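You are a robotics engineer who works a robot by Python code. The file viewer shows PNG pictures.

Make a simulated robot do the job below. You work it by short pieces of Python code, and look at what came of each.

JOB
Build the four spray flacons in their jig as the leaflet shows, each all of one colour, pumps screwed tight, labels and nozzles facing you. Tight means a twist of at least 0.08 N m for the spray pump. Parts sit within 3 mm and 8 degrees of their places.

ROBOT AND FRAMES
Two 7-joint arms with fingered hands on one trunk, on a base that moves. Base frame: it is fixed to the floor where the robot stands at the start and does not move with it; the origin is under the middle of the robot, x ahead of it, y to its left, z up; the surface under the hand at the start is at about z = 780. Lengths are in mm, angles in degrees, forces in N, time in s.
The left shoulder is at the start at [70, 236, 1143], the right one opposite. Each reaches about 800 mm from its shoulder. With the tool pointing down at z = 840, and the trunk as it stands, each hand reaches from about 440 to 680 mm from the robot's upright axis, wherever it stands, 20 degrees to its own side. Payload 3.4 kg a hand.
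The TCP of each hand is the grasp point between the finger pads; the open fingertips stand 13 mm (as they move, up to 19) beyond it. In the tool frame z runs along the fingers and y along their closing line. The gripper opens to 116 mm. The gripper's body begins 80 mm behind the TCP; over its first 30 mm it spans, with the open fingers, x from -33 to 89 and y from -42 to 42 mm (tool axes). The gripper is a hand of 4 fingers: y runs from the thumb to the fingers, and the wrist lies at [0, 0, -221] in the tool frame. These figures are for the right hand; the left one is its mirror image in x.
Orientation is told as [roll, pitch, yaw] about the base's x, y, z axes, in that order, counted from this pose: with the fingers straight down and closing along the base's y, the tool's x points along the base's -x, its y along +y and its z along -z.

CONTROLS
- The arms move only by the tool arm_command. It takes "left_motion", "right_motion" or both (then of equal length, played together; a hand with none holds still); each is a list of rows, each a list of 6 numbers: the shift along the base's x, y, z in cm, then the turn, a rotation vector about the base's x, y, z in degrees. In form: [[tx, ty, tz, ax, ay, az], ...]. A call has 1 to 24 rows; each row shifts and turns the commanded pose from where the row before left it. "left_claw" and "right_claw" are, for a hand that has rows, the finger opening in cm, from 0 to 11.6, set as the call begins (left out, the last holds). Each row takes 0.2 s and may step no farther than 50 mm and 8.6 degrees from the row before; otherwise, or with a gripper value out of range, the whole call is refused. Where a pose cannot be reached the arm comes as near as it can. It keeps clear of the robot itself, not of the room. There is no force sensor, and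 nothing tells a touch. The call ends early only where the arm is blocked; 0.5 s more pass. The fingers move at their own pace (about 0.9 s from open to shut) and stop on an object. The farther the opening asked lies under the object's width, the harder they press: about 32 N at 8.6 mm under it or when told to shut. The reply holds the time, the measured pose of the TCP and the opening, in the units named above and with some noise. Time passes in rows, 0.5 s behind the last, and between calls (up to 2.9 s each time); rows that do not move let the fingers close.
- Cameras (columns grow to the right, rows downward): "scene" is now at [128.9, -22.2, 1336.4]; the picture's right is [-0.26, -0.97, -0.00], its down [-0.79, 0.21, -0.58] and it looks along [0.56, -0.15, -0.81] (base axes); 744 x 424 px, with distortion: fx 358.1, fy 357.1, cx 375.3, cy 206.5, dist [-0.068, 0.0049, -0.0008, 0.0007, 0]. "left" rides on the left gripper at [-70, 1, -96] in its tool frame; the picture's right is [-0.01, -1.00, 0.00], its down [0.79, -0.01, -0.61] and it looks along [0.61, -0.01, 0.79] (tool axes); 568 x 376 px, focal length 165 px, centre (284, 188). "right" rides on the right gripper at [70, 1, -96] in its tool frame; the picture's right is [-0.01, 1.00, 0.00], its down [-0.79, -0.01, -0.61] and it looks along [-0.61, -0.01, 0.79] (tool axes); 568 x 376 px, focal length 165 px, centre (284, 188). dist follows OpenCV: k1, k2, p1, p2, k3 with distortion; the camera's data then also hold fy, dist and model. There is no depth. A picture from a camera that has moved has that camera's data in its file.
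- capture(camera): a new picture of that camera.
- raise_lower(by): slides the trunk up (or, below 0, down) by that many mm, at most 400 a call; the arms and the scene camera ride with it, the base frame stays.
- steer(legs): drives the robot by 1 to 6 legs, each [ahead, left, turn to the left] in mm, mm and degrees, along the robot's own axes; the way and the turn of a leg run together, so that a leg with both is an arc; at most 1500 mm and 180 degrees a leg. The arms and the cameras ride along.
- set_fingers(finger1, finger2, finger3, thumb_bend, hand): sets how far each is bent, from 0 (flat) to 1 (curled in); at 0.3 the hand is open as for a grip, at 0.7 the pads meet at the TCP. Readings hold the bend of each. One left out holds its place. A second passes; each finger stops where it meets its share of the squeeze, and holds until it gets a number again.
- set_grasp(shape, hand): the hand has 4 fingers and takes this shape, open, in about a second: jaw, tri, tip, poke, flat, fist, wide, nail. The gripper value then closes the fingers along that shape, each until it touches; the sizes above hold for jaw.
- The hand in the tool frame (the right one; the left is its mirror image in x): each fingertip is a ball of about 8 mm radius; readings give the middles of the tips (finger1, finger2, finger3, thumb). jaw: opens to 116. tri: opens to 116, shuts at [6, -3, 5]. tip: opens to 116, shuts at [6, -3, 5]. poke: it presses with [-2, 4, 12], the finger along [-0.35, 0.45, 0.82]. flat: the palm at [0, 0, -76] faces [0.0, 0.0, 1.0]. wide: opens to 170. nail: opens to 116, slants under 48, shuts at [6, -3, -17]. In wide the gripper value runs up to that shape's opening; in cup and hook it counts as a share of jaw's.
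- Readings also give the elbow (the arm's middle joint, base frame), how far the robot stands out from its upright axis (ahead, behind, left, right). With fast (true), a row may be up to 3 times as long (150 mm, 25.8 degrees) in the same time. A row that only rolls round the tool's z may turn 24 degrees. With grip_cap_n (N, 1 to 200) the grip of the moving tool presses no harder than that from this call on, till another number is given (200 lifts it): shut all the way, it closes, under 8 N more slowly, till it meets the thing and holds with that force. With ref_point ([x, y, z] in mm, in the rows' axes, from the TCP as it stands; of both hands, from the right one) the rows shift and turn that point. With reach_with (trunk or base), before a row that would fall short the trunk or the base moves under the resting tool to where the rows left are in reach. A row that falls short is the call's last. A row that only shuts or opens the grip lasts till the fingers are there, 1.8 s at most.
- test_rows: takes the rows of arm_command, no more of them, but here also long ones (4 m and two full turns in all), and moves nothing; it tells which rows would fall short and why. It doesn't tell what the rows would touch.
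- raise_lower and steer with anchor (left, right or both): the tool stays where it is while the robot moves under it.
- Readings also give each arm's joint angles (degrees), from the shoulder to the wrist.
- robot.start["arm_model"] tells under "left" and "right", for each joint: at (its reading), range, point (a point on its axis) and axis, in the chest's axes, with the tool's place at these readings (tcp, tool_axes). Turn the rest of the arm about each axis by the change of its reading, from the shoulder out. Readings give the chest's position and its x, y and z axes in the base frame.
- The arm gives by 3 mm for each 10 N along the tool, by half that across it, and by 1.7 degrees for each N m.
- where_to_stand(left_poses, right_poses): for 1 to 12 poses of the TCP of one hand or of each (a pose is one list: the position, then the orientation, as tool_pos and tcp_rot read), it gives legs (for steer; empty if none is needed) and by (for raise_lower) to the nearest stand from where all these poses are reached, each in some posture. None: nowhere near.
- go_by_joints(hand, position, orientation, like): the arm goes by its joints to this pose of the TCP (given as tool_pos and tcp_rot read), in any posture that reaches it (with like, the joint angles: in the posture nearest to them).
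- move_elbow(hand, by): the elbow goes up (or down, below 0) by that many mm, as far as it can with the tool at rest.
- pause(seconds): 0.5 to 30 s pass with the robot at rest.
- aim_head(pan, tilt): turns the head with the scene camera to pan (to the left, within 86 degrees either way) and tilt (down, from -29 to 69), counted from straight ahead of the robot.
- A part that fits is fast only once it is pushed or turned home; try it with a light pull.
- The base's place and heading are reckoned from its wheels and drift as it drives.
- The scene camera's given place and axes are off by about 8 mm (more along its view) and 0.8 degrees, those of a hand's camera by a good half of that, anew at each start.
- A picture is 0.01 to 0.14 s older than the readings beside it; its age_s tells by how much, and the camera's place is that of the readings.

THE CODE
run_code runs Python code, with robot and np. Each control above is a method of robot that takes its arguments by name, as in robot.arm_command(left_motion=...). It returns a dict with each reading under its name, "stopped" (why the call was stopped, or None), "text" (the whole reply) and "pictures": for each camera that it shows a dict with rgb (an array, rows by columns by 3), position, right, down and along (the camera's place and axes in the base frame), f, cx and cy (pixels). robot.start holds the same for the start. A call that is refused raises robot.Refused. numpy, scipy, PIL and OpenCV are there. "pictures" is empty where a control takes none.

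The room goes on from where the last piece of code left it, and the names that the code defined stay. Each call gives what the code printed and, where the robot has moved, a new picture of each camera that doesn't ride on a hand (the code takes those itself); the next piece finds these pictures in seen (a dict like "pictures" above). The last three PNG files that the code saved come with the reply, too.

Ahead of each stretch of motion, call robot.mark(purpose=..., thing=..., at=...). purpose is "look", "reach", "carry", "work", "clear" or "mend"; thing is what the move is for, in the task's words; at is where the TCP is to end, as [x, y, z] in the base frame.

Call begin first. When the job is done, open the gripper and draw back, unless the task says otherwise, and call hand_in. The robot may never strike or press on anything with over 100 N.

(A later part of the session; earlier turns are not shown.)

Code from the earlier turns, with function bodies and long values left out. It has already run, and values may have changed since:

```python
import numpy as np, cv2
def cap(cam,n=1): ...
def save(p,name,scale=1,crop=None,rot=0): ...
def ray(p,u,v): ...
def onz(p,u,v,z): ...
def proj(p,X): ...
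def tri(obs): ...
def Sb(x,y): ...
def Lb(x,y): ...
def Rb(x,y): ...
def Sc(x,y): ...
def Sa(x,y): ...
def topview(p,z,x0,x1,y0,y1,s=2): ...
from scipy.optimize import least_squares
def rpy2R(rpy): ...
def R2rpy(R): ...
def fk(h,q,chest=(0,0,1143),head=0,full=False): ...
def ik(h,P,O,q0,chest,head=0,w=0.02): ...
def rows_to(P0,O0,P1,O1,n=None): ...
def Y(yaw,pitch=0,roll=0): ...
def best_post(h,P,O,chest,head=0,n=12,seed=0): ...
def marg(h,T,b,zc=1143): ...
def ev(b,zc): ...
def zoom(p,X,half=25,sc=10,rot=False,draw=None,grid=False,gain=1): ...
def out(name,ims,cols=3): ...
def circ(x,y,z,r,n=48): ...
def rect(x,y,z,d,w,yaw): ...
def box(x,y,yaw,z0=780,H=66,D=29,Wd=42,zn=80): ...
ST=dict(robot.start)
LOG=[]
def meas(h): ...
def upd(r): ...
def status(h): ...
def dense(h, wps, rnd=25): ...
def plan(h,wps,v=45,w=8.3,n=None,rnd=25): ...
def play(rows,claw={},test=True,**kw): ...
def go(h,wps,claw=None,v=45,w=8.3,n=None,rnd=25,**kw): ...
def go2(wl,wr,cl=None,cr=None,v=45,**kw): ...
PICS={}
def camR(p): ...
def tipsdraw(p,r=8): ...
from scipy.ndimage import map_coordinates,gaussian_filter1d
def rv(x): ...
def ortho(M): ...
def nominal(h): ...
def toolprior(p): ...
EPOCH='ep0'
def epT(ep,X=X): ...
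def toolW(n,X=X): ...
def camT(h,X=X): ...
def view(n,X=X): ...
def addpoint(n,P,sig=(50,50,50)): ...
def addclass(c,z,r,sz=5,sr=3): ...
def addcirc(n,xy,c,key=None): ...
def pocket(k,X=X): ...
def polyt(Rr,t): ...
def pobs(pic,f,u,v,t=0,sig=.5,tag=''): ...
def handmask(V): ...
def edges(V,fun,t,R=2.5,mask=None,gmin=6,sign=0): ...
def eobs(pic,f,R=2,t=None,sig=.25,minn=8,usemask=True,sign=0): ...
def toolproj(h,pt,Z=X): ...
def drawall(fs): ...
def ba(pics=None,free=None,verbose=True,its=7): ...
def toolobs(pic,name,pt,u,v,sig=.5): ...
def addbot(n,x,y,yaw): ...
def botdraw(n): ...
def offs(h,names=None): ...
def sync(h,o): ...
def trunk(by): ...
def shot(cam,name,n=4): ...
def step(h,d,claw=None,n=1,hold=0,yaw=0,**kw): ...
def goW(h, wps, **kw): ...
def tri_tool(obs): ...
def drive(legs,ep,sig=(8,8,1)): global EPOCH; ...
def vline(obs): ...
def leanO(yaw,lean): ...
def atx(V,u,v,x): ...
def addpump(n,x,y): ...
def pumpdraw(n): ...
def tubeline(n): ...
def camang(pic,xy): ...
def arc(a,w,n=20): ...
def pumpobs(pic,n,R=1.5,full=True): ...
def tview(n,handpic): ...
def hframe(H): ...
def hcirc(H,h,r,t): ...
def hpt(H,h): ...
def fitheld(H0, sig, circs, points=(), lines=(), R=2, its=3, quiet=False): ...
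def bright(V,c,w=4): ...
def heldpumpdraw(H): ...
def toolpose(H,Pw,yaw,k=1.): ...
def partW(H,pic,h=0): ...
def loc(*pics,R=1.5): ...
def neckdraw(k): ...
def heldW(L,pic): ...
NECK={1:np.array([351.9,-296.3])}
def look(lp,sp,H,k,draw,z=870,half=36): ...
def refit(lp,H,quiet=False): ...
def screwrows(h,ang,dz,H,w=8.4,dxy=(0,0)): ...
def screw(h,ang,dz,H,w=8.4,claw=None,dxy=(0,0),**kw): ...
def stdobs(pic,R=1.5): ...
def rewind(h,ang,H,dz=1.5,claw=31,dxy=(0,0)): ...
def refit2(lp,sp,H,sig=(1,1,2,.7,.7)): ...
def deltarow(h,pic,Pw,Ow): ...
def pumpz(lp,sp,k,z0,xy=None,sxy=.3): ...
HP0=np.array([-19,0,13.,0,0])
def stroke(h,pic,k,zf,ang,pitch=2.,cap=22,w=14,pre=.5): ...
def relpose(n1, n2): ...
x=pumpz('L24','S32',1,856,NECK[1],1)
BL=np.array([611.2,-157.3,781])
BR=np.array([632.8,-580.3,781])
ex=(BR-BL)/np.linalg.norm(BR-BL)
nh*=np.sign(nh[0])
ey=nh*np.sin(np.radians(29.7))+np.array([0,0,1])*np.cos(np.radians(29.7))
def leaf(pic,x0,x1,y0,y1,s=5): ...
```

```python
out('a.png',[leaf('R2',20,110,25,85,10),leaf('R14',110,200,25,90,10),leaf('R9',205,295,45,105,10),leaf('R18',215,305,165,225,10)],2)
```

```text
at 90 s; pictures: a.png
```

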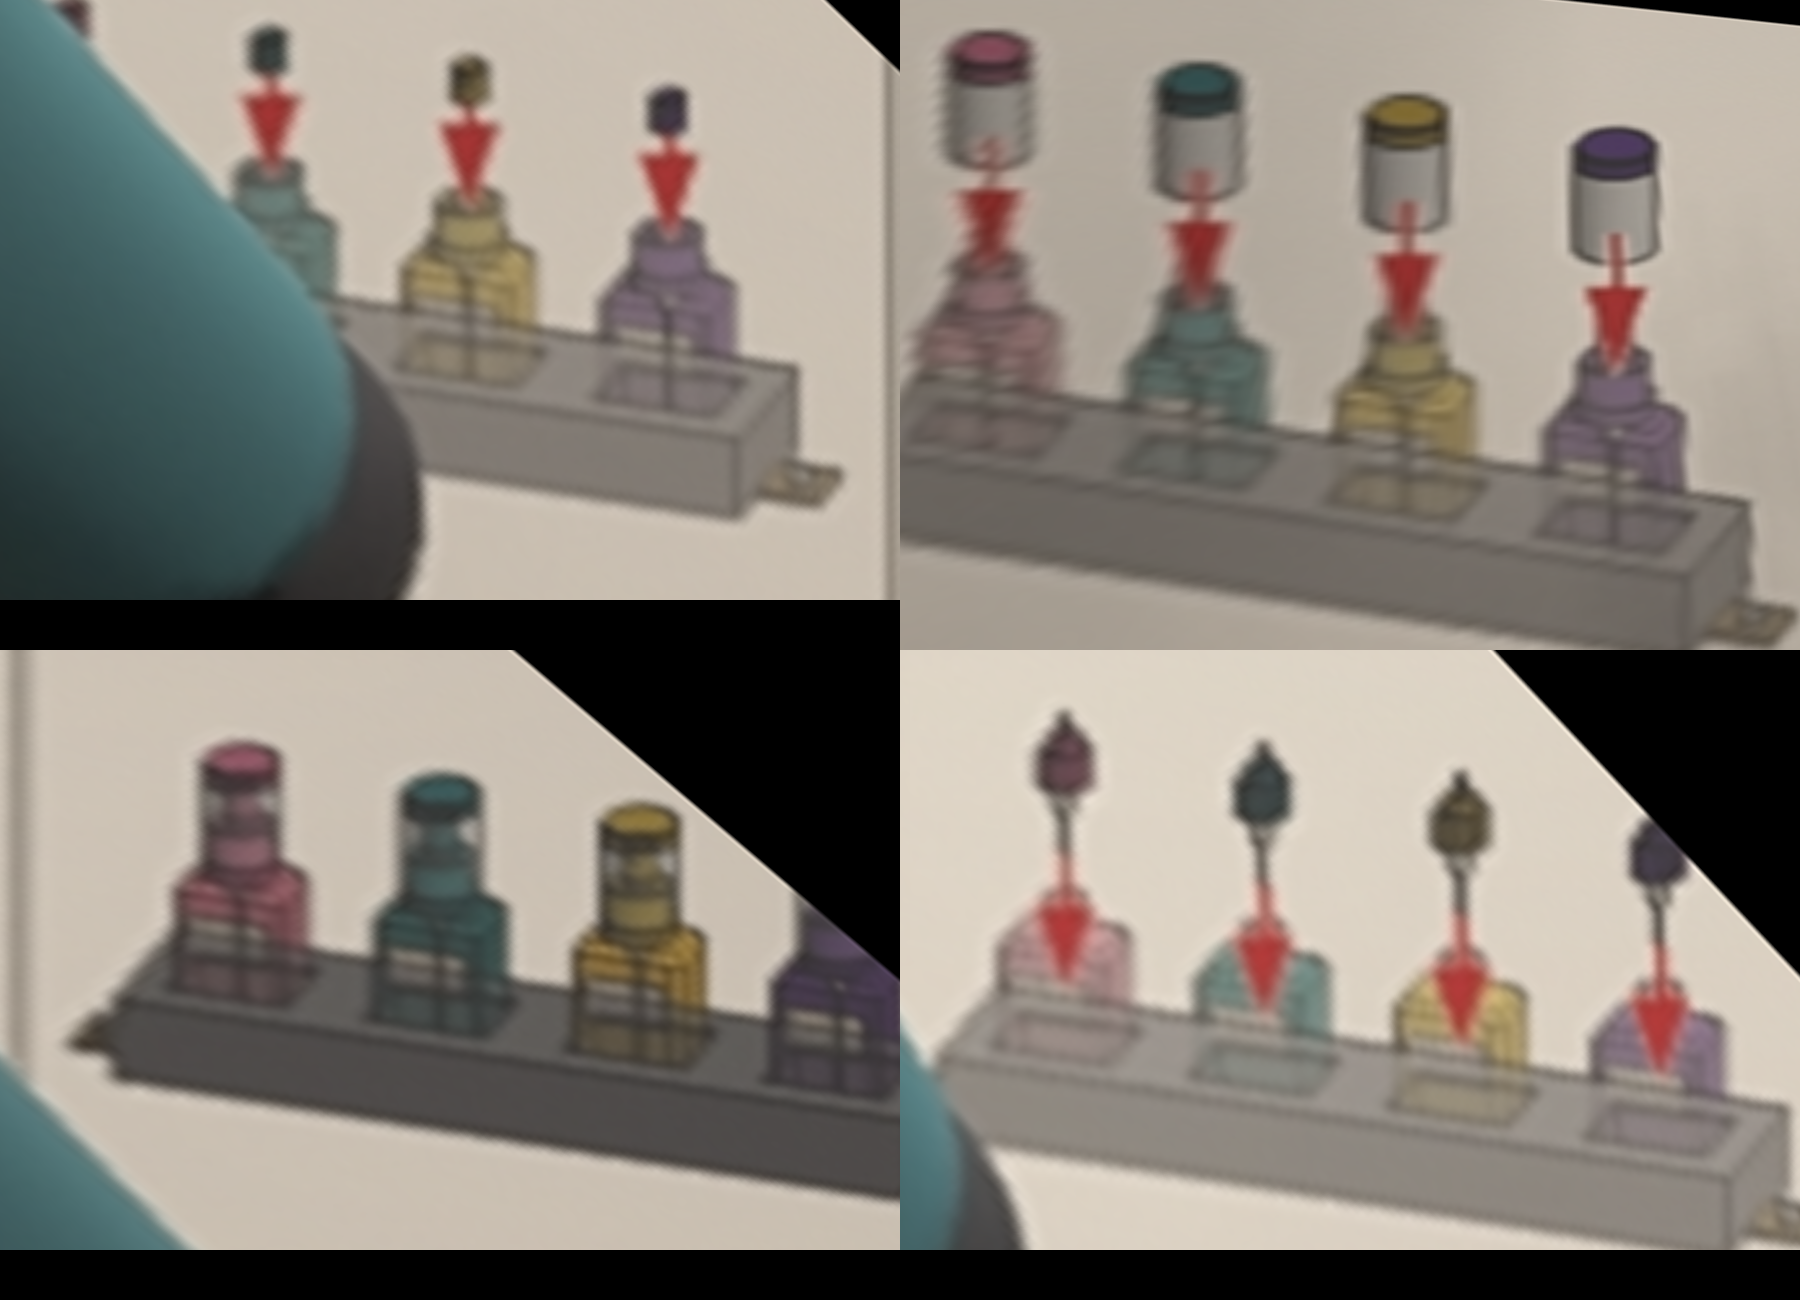

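```python
def unroll(lp,H,h0=2,h1=11,w=70):
    VL=tview(lp,lp);a=np.pi if PICS[lp]['cam']=='left' else 0;t=a+np.radians(np.arange(-w,w,.25))
    rows=[map_coordinates(VL['rgb'].mean(2),proj(VL,hcirc(H,h,9.1,t)).T[::-1],order=3) for h in np.arange(h1,h0,-.25)]
    return np.array(rows)
ims=[]
for lp in('L14','L15','L16','L17','L18','L19','L20','L21','L22','L23','L24'):
    H0=np.array([-18,0,12.5,1,1.]) if lp!='L23' else np.array([-22,0,13.5,-3,1.])
    VL=tview(lp,lp);u,v=bright(VL,proj(VL,hpt(H0,25.4))[0],4)
    H=fitheld(H0,np.array([1,1,1,2,2]),[(VL,0,9.1,arc(np.pi,60)),(VL,17.7,6.1,arc(np.pi,100))],[(VL,25.4,u,v,.5)],quiet=True)
    U=unroll(lp,H);D=U/gaussian_filter1d(U,40,axis=1)-1
    im=np.clip(128+D*1200,0,255).astype(np.uint8);im=cv2.resize(im,None,fx=2,fy=2);im=np.ascontiguousarray(np.dstack([im]*3));cv2.putText(im,lp,(2,20),0,.6,(255,0,0),2);ims.append(im)
out('a.png',ims,1)
```

```text
at 90 s; pictures: a.png
```

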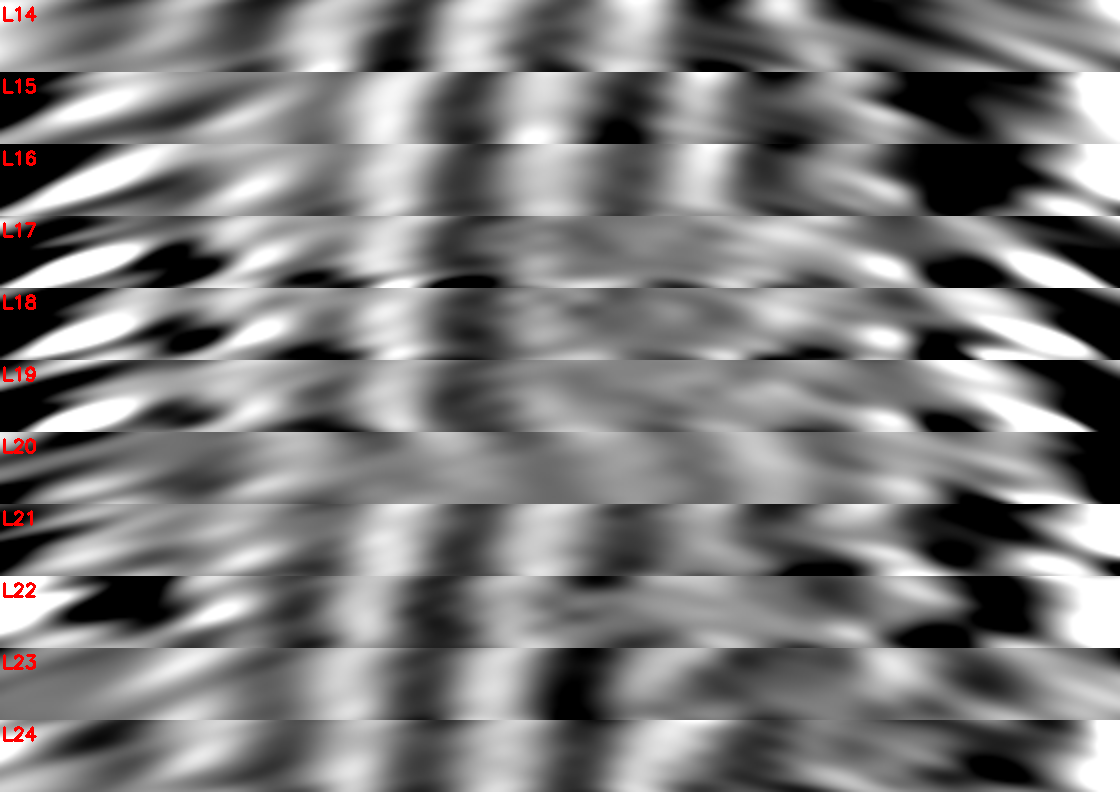

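```python
robot.mark(purpose='work',thing='teal spray pump',at=[370,-297,866])
rewind('left',325,[-18.5,0,12.5],dz=0)
L25=shot('left','L25');S33=shot('scene','S33');loc('L25','S33')
x=pumpz('L25','S33',1,857,NECK[1],.5);print(x);NECK[1]=x[:2]
def stroke(h,pic,k,zf,ang,pitch=2.3,cap=22,w=14,pre=1.8):
    yaw=R2rpy(toolW(pic)[1])[2];H=HP0*[1 if h=='left' else -1,1,1,1,1]
    Pw,Ow=toolpose(H,[*NECK[k],zf-.5],yaw)
    play({h:[deltarow(h,pic,Pw,Ow),[0]*6,[0]*6]},{h:0},grip_cap_n=cap)
    rows=screwrows(h,-ang,-pitch*ang/360,H,w)
    for i in range(2): rows[i][2]-=pre/20
    r=play({h:rows},{},fast=True);status(h);print('   tips',np.array(ST[h+'_fingertips']).round(1).tolist())
stroke('left','L25',1,x[2],325)
L26=shot('left','L26');S34=shot('scene','S34');loc('L26','S34')
print(pumpz('L26',None,1,855,NECK[1],.1),toolW('L26')[0],offs('left')[-2:])
out('a.png',[zoom(view(n),(279,160),40,11,gain=1.2) for n in('L25','L26')])
```

```text
left pos [ 368.6 -304.6  869.1] rot [  0.2   0.2 152.7] w 30.8 | meas-cmd [ 0.89 -0.23  1.49] [0.29, 0.27, 0.29] 
   q [ 95.1  22.2 -93.9 110.1 -86.4  86.2 165.2] elbow [ 404.     1.4 1107.4] chest [   4.7 -218.7 1085.3] t 94.1
L25 d [ 1.06 -0.3  -0.85 -0.01  0.02 -0.06] med 0.20 ['jigtop', 'colPurH', 'actPink']
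S33 d [ 0.07 -0.01  0.15 -0.03 -0.01  0.01] med 0.15 ['jigtop', 'capPur', 'capTeal', 'capPink', 'colTealH', 'colYelH', 'actPink', 'actYel', 'actPur']
[ 351.56 -297.08  858.32]
left pos [ 364.5 -294.7  866.7] rot [  -0.2   -0.1 -173.1] w 3.1 | meas-cmd [-4.62 -0.7   0.13] [0.23, 0.53, -0.5] 
   q [  90.5   24.1  -89.7  111.9  -89.2   90.4 -160.3] elbow [ 404.1   10.8 1085.3] chest [   0.7 -218.9 1083.8] t 100.6
   tips [[-19.1, 2.6, 0.0], [19.3, 6.4, 3.9], [19.6, -5.7, 4.1], [-20.5, -4.9, 2.4]]
L26 d [ 0.08 -0.   -0.61  0.03 -0.    0.04] med 0.14 ['jigtop', 'capPur', 'colTealH']
S34 d [ 0.1  -0.19  0.05 -0.03 -0.02  0.01] med 0.13 ['jigtop', 'capPur', 'capTeal', 'capPink', 'colPurH', 'colTealH', 'colYelH', 'actPink', 'actYel', 'actPur']
[ 351.55 -297.1   856.31] [ 364.53 -294.59  866.51] [[ 1.45 -1.27  0.38  0.27  0.31  0.19]
 [-4.45 -1.18 -0.06  0.21  0.5  -0.45]]
at 101 s; pictures: scene, a.png
```

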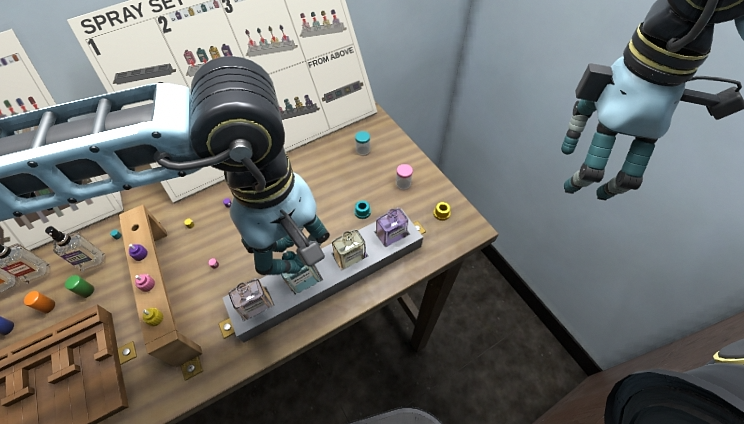

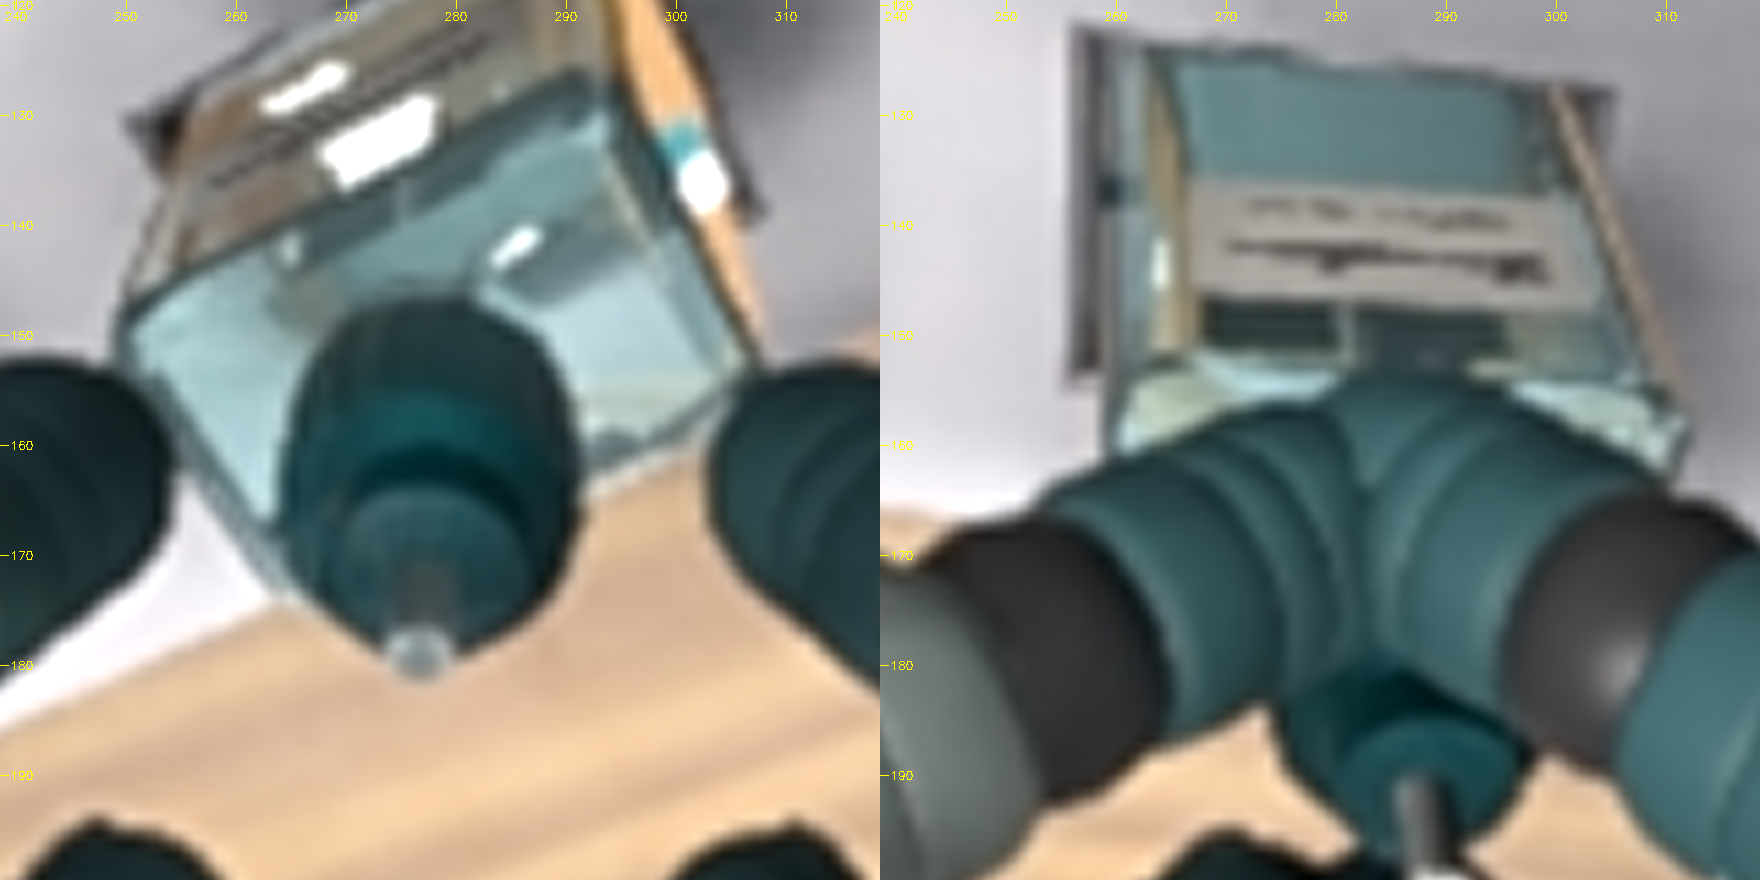

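```python
robot.mark(purpose='mend',thing='teal spray pump',at=[370,-294,867])
step('left',[0,0,1],claw=31,n=1,hold=2)
L27=shot('left','L27');S35=shot('scene','S35');loc('L27','S35')
x=pumpz('L27','S35',1,856,NECK[1],1);print(x,toolW('L27')[0])
out('a.png',[zoom(view(n),(279,155),40,11,gain=1.2) for n in('L24','L27')])
out('b.png',[zoom(view(n),(*NECK[1],860),24,13,gain=1.2) for n in('S32','S34','S35')])
```

```text
left pos [ 369.5 -294.9  866.2] rot [  -0.2    0.1 -172.8] w 30.2 | meas-cmd [ 0.38 -0.9  -1.37] [0.26, 0.34, -0.2] 
   q [  90.6   24.2  -89.6  111.7  -89.4   90.5 -160.2] elbow [ 405.5   11.8 1086.1] chest [   3.3 -219.  1084.2] t 101.7
   tips [[-18.5, 24.3, 5.4], [18.8, 24.2, 4.7], [19.8, -23.3, 5.9], [-18.1, -23.8, 5.4]] bend [0.59, 0.59, 0.59, 0.59]
L27 d [ 0.26 -0.02  0.5   0.   -0.02  0.03] med 0.19 ['jigtop', 'capPur']
S35 d [-0.07 -0.18  0.26 -0.03 -0.02 -0.  ] med 0.12 ['jigtop', 'capPur', 'capTeal', 'capPink', 'colTealH', 'colYelH', 'actPink', 'actYel', 'actPur']
[ 352.15 -297.33  854.69] [ 369.37 -294.39  866.61]
at 102 s; pictures: scene, a.png, b.png
```

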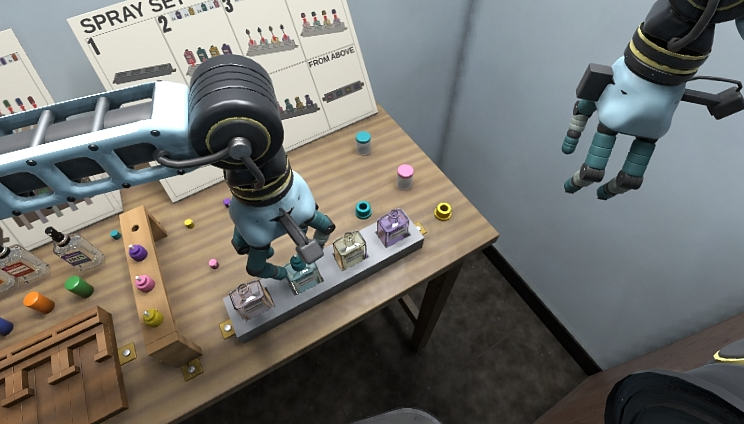

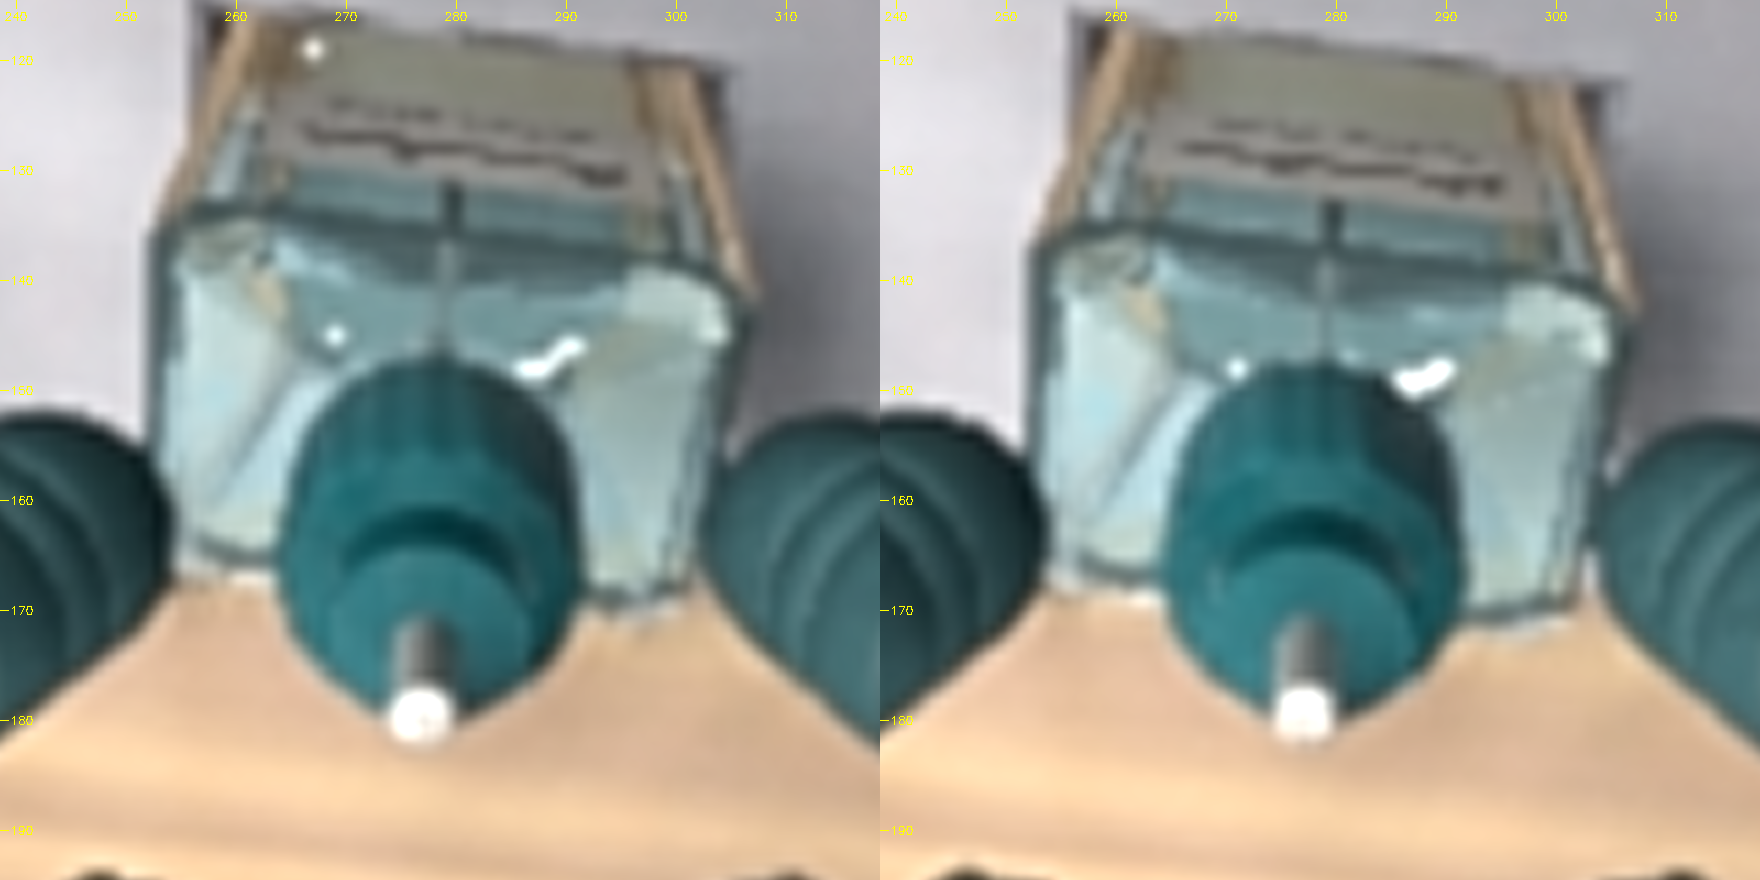

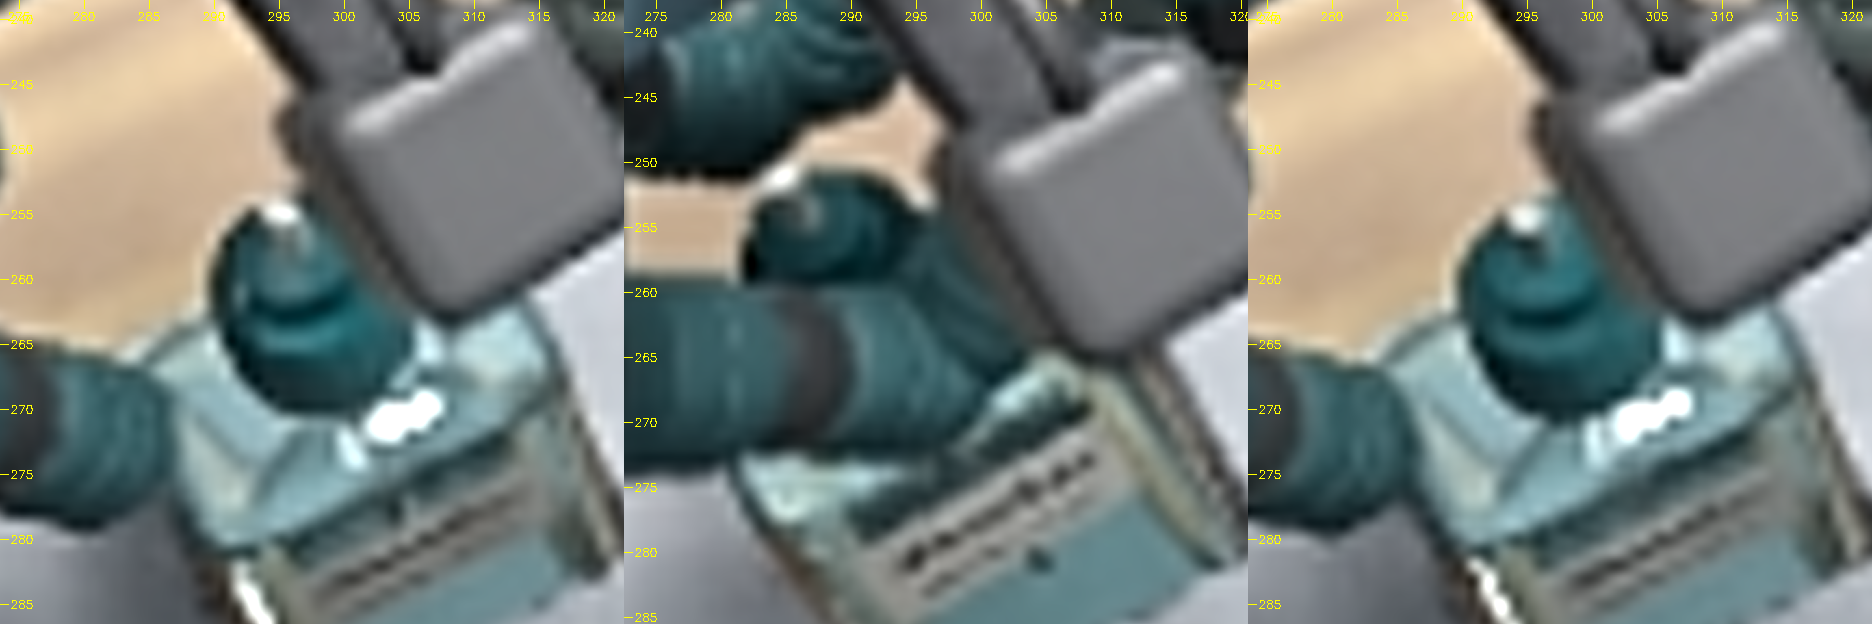

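```python
def pumpin(lp,zf,quiet=False):
    # pump in the tool frame, foot height taken as known
    P,O=toolW(lp);sg=1 if PICS[lp]['cam']=='left' else -1;VL=tview(lp,lp);a=np.pi if sg==1 else 0
    up=O.T@[0,0,1];H0=np.r_[-18.5*sg,0,P[2]-zf,np.degrees(up[:2])]
    u,v=bright(VL,proj(VL,hpt(H0,25.4))[0],7);o,d=ray(VL,u,v);Q=o+d*(H0[2]-25.4-o[2])/d[2];H0[:2]=Q[:2]-25.4*up[:2]
    H=fitheld(H0,np.array([3,3,.3,1.5,1.5]),[(VL,0,9.1,arc(a,55)),(VL,17.7,6.1,arc(a,100))],[(VL,25.4,u,v,.6)],quiet=True)
    U=unroll(lp,H,3,10,35).mean(0);D=U/gaussian_filter1d(U,40)-1;t=np.radians(np.arange(-35,35,.25));c=(D*np.hanning(len(D))*np.exp(1j*18*t)).sum()
    if not quiet: print(lp,'pump at pinch height',hpt(H,9),'tilt',H[3:],'rib %.1f (%.1f)'%(np.degrees(np.angle(c))/18,abs(c)),'tips',PICS[lp]['tips'][[0,3]].round(1).tolist(),'yaw %.1f z %.1f'%(R2rpy(O)[2],P[2]))
    return H
for lp,z in(('L16',925.6),('L19',860.3),('L20',859.6),('L21',859.2),('L22',859.2),('L23',857.4),('L24',857.4),('L25',857.4),('L27',855.4)): pumpin(lp,z)
robot.mark(purpose='work',thing='teal spray pump',at=[367,-305,867])
rewind('left',325,[-18.5,0,12.5],dz=1)
L28=shot('left','L28');S36=shot('scene','S36');loc('L28','S36')
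H=pumpin('L28',855.4);print(pumpz('L28','S36',1,855.4,NECK[1],.5))
```

```text
L16 pump at pinch height [-18.18   0.31   3.51] tilt [0.16 1.66] rib -1.9 (4.3) tips [[-19.6, 14.8, 3.7], [-19.4, -14.0, 2.3]] yaw 179.9 z 938.1
L19 pump at pinch height [-16.48  -0.05   2.85] tilt [-1.98  3.71] rib -5.3 (1.2) tips [[-19.6, 14.8, 3.7], [-19.4, -14.0, 2.3]] yaw 149.9 z 872.1
L20 pump at pinch height [-17.81   0.41   2.95] tilt [1.12 0.44] rib 6.8 (1.5) tips [[-19.6, 14.8, 3.7], [-19.4, -14.0, 2.3]] yaw 29.9 z 871.5
L21 pump at pinch height [-18.83   0.5    1.2 ] tilt [2.02 2.47] rib -0.9 (4.0) tips [[-19.6, 14.8, 3.7], [-19.4, -14.0, 2.3]] yaw -172.7 z 869.4
L22 pump at pinch height [-18.05  -0.27   2.12] tilt [1.57 2.05] rib -4.7 (2.6) tips [[-19.0, 23.4, 4.9], [-18.4, -22.9, 5.2]] yaw 152.0 z 870.3
L23 pump at pinch height [-23.39   0.97   1.81] tilt [-1.27  0.19] rib -6.4 (4.8) tips [[-18.6, 14.1, 3.3], [-18.5, -12.8, 3.0]] yaw -172.9 z 868.2
L24 pump at pinch height [-18.02   0.86   2.05] tilt [1.01 0.7 ] rib -6.9 (4.2) tips [[-18.5, 23.8, 4.7], [-19.1, -24.1, 5.2]] yaw -172.8 z 868.4
L25 pump at pinch height [-18.65   1.02   1.62] tilt [0.67 1.05] rib -1.7 (1.6) tips [[-18.5, 23.8, 4.7], [-19.1, -24.1, 5.2]] yaw 152.4 z 868.0
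L27 pump at pinch height [-17.77   0.88   2.21] tilt [0.04 0.55] rib -3.3 (2.9) tips [[-18.5, 24.3, 5.4], [-18.1, -23.8, 5.4]] yaw -172.9 z 866.6
left pos [ 368.1 -305.6  868.4] rot [ -0.2  -0.1 152.3] w 30.2 | meas-cmd [ 0.91 -0.7  -0.17] [0.49, 0.31, -0.1] 
   q [ 97.1  21.6 -94.8 109.6 -84.6  85.8 164.9] elbow [ 403.5   -4.2 1112.4] chest [   2.8 -217.8 1079.4] t 105.4
L28 d [ 0.68  0.09  0.1  -0.01 -0.01  0.07] med 0.19 ['jigtop', 'colPurH', 'actPink']
S36 d [ 0.04 -0.14  0.24 -0.02 -0.02  0.02] med 0.11 ['jigtop', 'capTeal', 'capPink', 'colTealH', 'colYelH', 'actPink', 'actYel', 'actPur']
L28 pump at pinch height [-18.17  -0.     4.76] tilt [0.56 0.16] rib -1.7 (1.9) tips [[-18.5, 24.3, 5.4], [-18.1, -23.8, 5.4]] yaw 152.2 z 869.2
[ 351.8  -296.93  855.34]
at 105 s; pictures: scene
```

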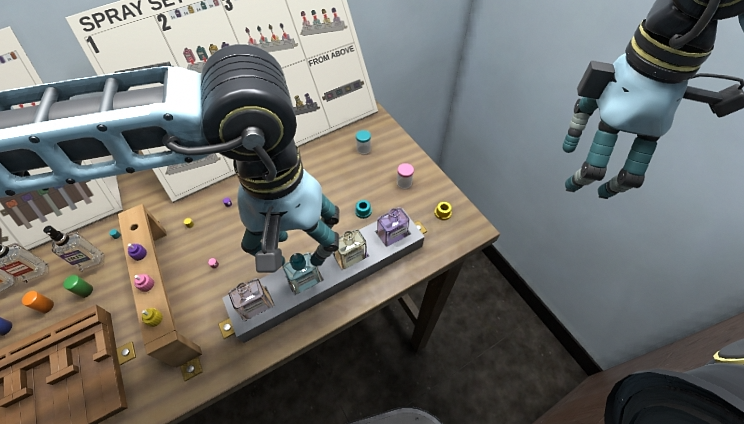

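```python
def toolstep(h,pic,d):
    P,O=toolW(pic);t,R=epT(EPOCH);return R.T@O@np.array(d,float)
robot.mark(purpose='work',thing='teal spray pump',at=[370,-297,865])
step('left',toolstep('left','L28',[.5,0,2]),claw=0,n=1,hold=2,grip_cap_n=14)
L29=shot('left','L29');loc('L29');H=pumpin('L29',855.4)
screw('left',-80,-1.2,[-18.7,0,12],w=8.4)
L30=shot('left','L30');loc('L30');H=pumpin('L30',854.9)
out('a.png',[zoom(view(n),(279,160),30,10,gain=1.3) for n in('L28','L29','L30')])
```

```text
left pos [ 367.9 -306.   867.4] rot [ -0.1  -0.2 152.2] w 11.8 | meas-cmd [ 0.26 -0.87  0.83] [0.45, 0.44, -0.2] 
   q [ 96.9  21.7 -95.  109.6 -84.8  85.6 164.6] elbow [ 404.1   -0.1 1111.7] chest [   2.8 -217.8 1079.4] t 106.6
   tips [[-18.1, 16.4, 4.5], [19.1, 8.7, 4.6], [19.0, -7.5, 4.8], [-18.9, -16.3, 4.9]] bend [0.64, 0.7, 0.7, 0.64]
L29 d [ 0.41 -0.59 -0.05 -0.04  0.   -0.  ] med 0.11 ['jigtop', 'actPink']
L29 pump at pinch height [-18.61   0.75   2.72] tilt [0.93 3.14] rib -0.2 (1.8) tips [[-18.1, 16.4, 4.5], [-18.9, -16.3, 4.9]] yaw 152.0 z 867.2
left pos [ 348.2 -311.2  864.8] rot [ 0.  -0.2 72.4] w 8.5 | meas-cmd [ 2.68  3.07 -0.57] [0.54, -0.27, -0.0] 
   q [ 94.6  19.5 -92.9 111.3 -86.4  87.4  88.9] elbow [ 403.6  -11.4 1100.4] chest [   4.6 -216.3 1080.7] t 109.1
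   tips [[-19.4, 8.8, 2.4], [18.8, 5.0, 4.2], [19.3, -4.9, 5.0], [-19.2, -9.7, 3.3]]
L30 d [-0.09  0.03 -0.02  0.04  0.07  0.05] med 0.17 ['jigtop', 'capPur', 'colPurH']
L30 pump at pinch height [-13.63   3.68   1.7 ] tilt [0.65 0.5 ] rib 3.4 (1.3) tips [[-19.4, 8.8, 2.4], [-19.2, -9.7, 3.3]] yaw 72.2 z 865.6
at 109 s; pictures: scene, a.png
```

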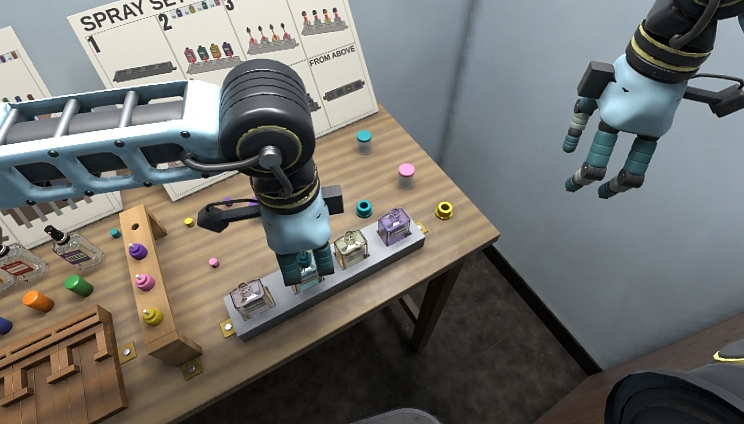

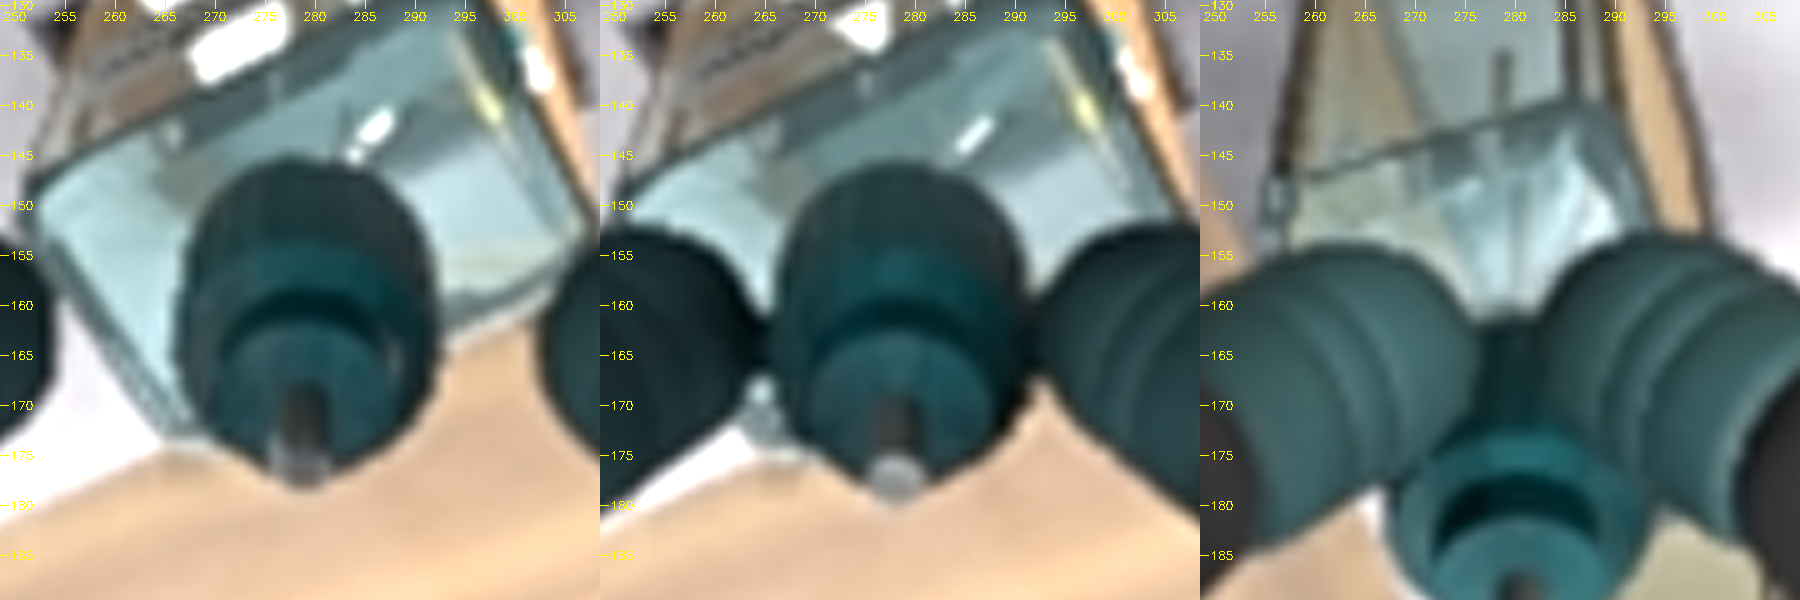

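```python
robot.mark(purpose='mend',thing='teal spray pump',at=[346,-314,866])
step('left',[0,0,.5],claw=31,n=1,hold=2)
L31=shot('left','L31');S37=shot('scene','S37');loc('L31','S37')
H=pumpin('L31',855.2);print(pumpz('L31',None,1,855.4,NECK[1],.1),pumpz('L28',None,1,855.4,NECK[1],.1),pumpz('L27',None,1,855.4,NECK[1],.1))
out('a.png',[zoom(view(n),(279,160),40,11,gain=1.3) for n in('L30','L31')])
print([l['left_fingertips'][0] for l in LOG[-14:]],[l['clock'] for l in LOG[-14:]])
```

```text
left pos [ 346.6 -314.9  866.5] rot [ 0.2  0.1 72.5] w 31.4 | meas-cmd [ 1.08 -0.63  0.63] [0.32, 0.01, 0.1] 
   q [ 94.6  19.4 -92.8 111.2 -86.4  87.1  89.1] elbow [ 405.3  -14.3 1101.1] chest [   3.9 -219.  1081.2] t 110.9
   tips [[-19.5, 23.7, 4.1], [18.8, 22.7, 4.2], [18.8, -23.1, 4.2], [-18.6, -23.3, 4.6]] bend [0.59, 0.6, 0.6, 0.59]
L31 d [ 0.04 -0.14 -0.68  0.03  0.06 -0.01] med 0.15 ['jigtop', 'capPur', 'colPurH']
S37 d [ 0.06 -0.09  0.17 -0.03 -0.02  0.01] med 0.12 ['jigtop', 'capPur', 'capTeal', 'capPink', 'colPurH', 'colTealH', 'colYelH', 'actPink', 'actYel', 'actPur']
L31 pump at pinch height [-18.87   0.19   1.58] tilt [ 0.49 -1.42] rib -5.3 (1.8) tips [[-19.5, 23.7, 4.1], [-18.6, -23.3, 4.6]] yaw 72.3 z 865.8
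[ 351.52 -297.02  854.09] [ 351.62 -296.9   855.89] [ 351.58 -297.36  855.96]
[[-19.6, 14.8, 3.7], [-19.6, 14.8, 3.7], [-19.0, 23.4, 4.9], [-18.8, 18.7, 4.5], [-18.6, 14.1, 3.3], [-18.5, 23.8, 4.7], [-18.5, 23.8, 4.7], [-18.8, 17.2, 5.3], [-19.1, 2.6, 0.0], [-18.5, 24.3, 5.4], [-18.5, 24.3, 5.4], [-18.1, 16.4, 4.5], [-19.4, 8.8, 2.4], [-19.5, 23.7, 4.1]] [74.6, 78.5, 82.1, 83.5, 89.0, 90.3, 94.1, 95.2, 100.6, 101.7, 105.4, 106.6, 109.1, 110.9]
at 111 s; pictures: scene, a.png
```

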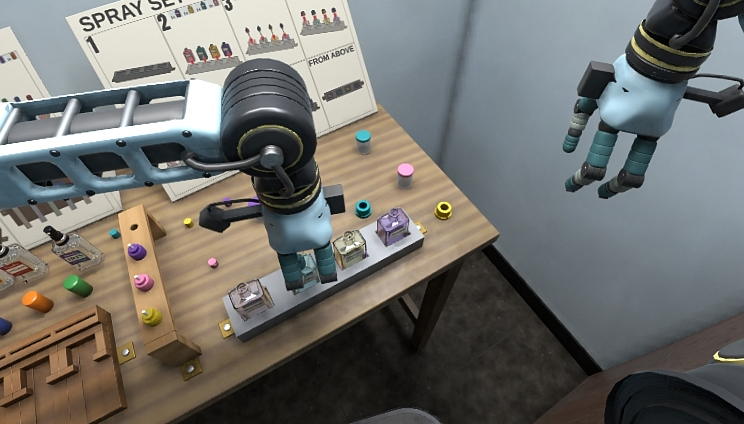

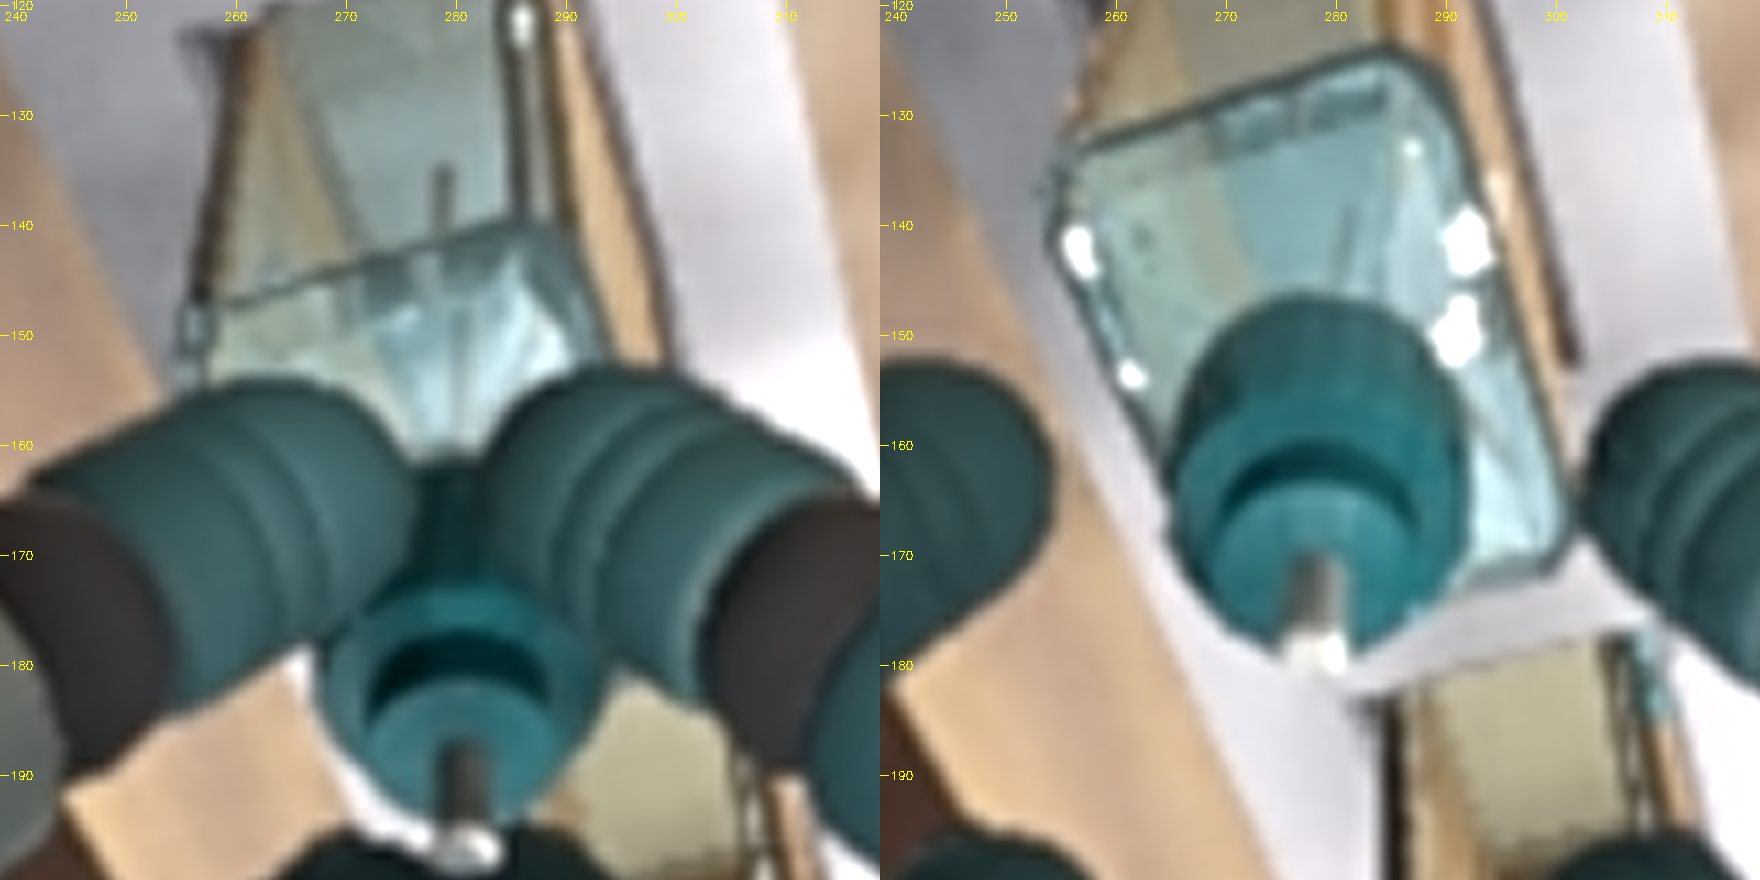

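```python
def shut(h,cap,d=None):
    if d is not None and np.linalg.norm(d)>.25: rows=[[float(x) for x in np.r_[np.array(d)/10,0,0,0]]]
    else: rows=[]
    rows+=[[0]*6]*5
    r=play({h:rows},{h:0},grip_cap_n=cap);status(h);print('   tips',np.array(ST[h+'_fingertips']).round(1).tolist())
def ribs(lst,name='b.png'):
    ims=[]
    for lp,H in lst:
        U=unroll(lp,H,2,11,50);D=U/gaussian_filter1d(U,30,axis=1)-1;D=gaussian_filter1d(D,4,axis=0)
        im=np.clip(128+D*1800,0,255).astype(np.uint8);im=cv2.resize(im,None,fx=3,fy=2.5);im=np.ascontiguousarray(np.dstack([im]*3));cv2.putText(im,lp,(2,20),0,.6,(255,0,0),2)
        for x in range(0,im.shape[1],120): cv2.line(im,(x,0),(x,8),(255,255,0),1)
        ims.append(im)
    out(name,ims,1)
robot.mark(purpose='work',thing='teal spray pump',at=[343,-313,866])
shut('left',26)
L32=shot('left','L32',8);loc('L32');Ha=pumpin('L32',855.2)
screw('left',-6,-.3,[-18.9,0,12],w=6)
L33=shot('left','L33',8);loc('L33');Hb=pumpin('L33',855.2);relpose('L32','L33')
ribs([('L31',H),('L32',Ha),('L33',Hb)])
out('a.png',[zoom(view(n),(279,160),35,12,gain=1.3) for n in('L32','L33')])
```

```text
left pos [ 346.7 -314.8  866.7] rot [ 0.2  0.1 72.5] w 9.6 | meas-cmd [ 1.18 -0.53  0.83] [0.32, 0.01, 0.1] 
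   q [ 94.6  19.4 -92.8 111.2 -86.4  87.2  89.1] elbow [ 405.3  -14.3 1101.1] chest [   3.9 -219.  1081.2] t 113.1
   tips [[-19.1, 16.0, 4.2], [19.3, 7.1, 3.7], [18.9, -4.4, 4.2], [-19.3, -13.3, 3.9]]
L32 d [-0.09 -0.03 -0.53  0.02  0.05 -0.03] med 0.15 ['jigtop', 'capPur', 'colPurH']
L32 pump at pinch height [-18.53   1.17   1.81] tilt [1.06 0.19] rib -5.8 (1.8) tips [[-19.1, 16.0, 4.2], [-19.3, -13.3, 3.9]] yaw 72.3 z 866.0
left pos [ 343.8 -314.7  864.8] rot [ 0.1  0.  66.6] w 11.2 | meas-cmd [ 0.12 -1.12 -0.77] [0.37, -0.16, 0.2] 
   q [ 94.4  19.3 -92.8 111.7 -86.7  87.2  83.9] elbow [ 403.8  -13.9 1100.3] chest [   4.  -219.  1081.2] t 113.9
   tips [[-19.0, 14.2, 3.9], [18.7, 5.1, 3.4], [18.9, -3.6, 3.8], [-19.7, -12.4, 2.1]]
L33 d [0.55 0.47 0.27 0.04 0.01 0.07] med 0.12 ['jigtop', 'capPur', 'colPurH']
L33 pump at pinch height [-18.41   1.62   1.31] tilt [1.23 0.67] rib -9.7 (1.6) tips [[-19.0, 14.2, 3.9], [-19.7, -12.4, 2.1]] yaw 66.5 z 865.5
rel L32 L33 [-6.51 -0.91  1.36  1.03 -0.98 -5.11] +- [0.34 0.12 0.47 0.1  0.2  0.03] 62 med 2.43
at 114 s; pictures: scene, b.png, a.png
```

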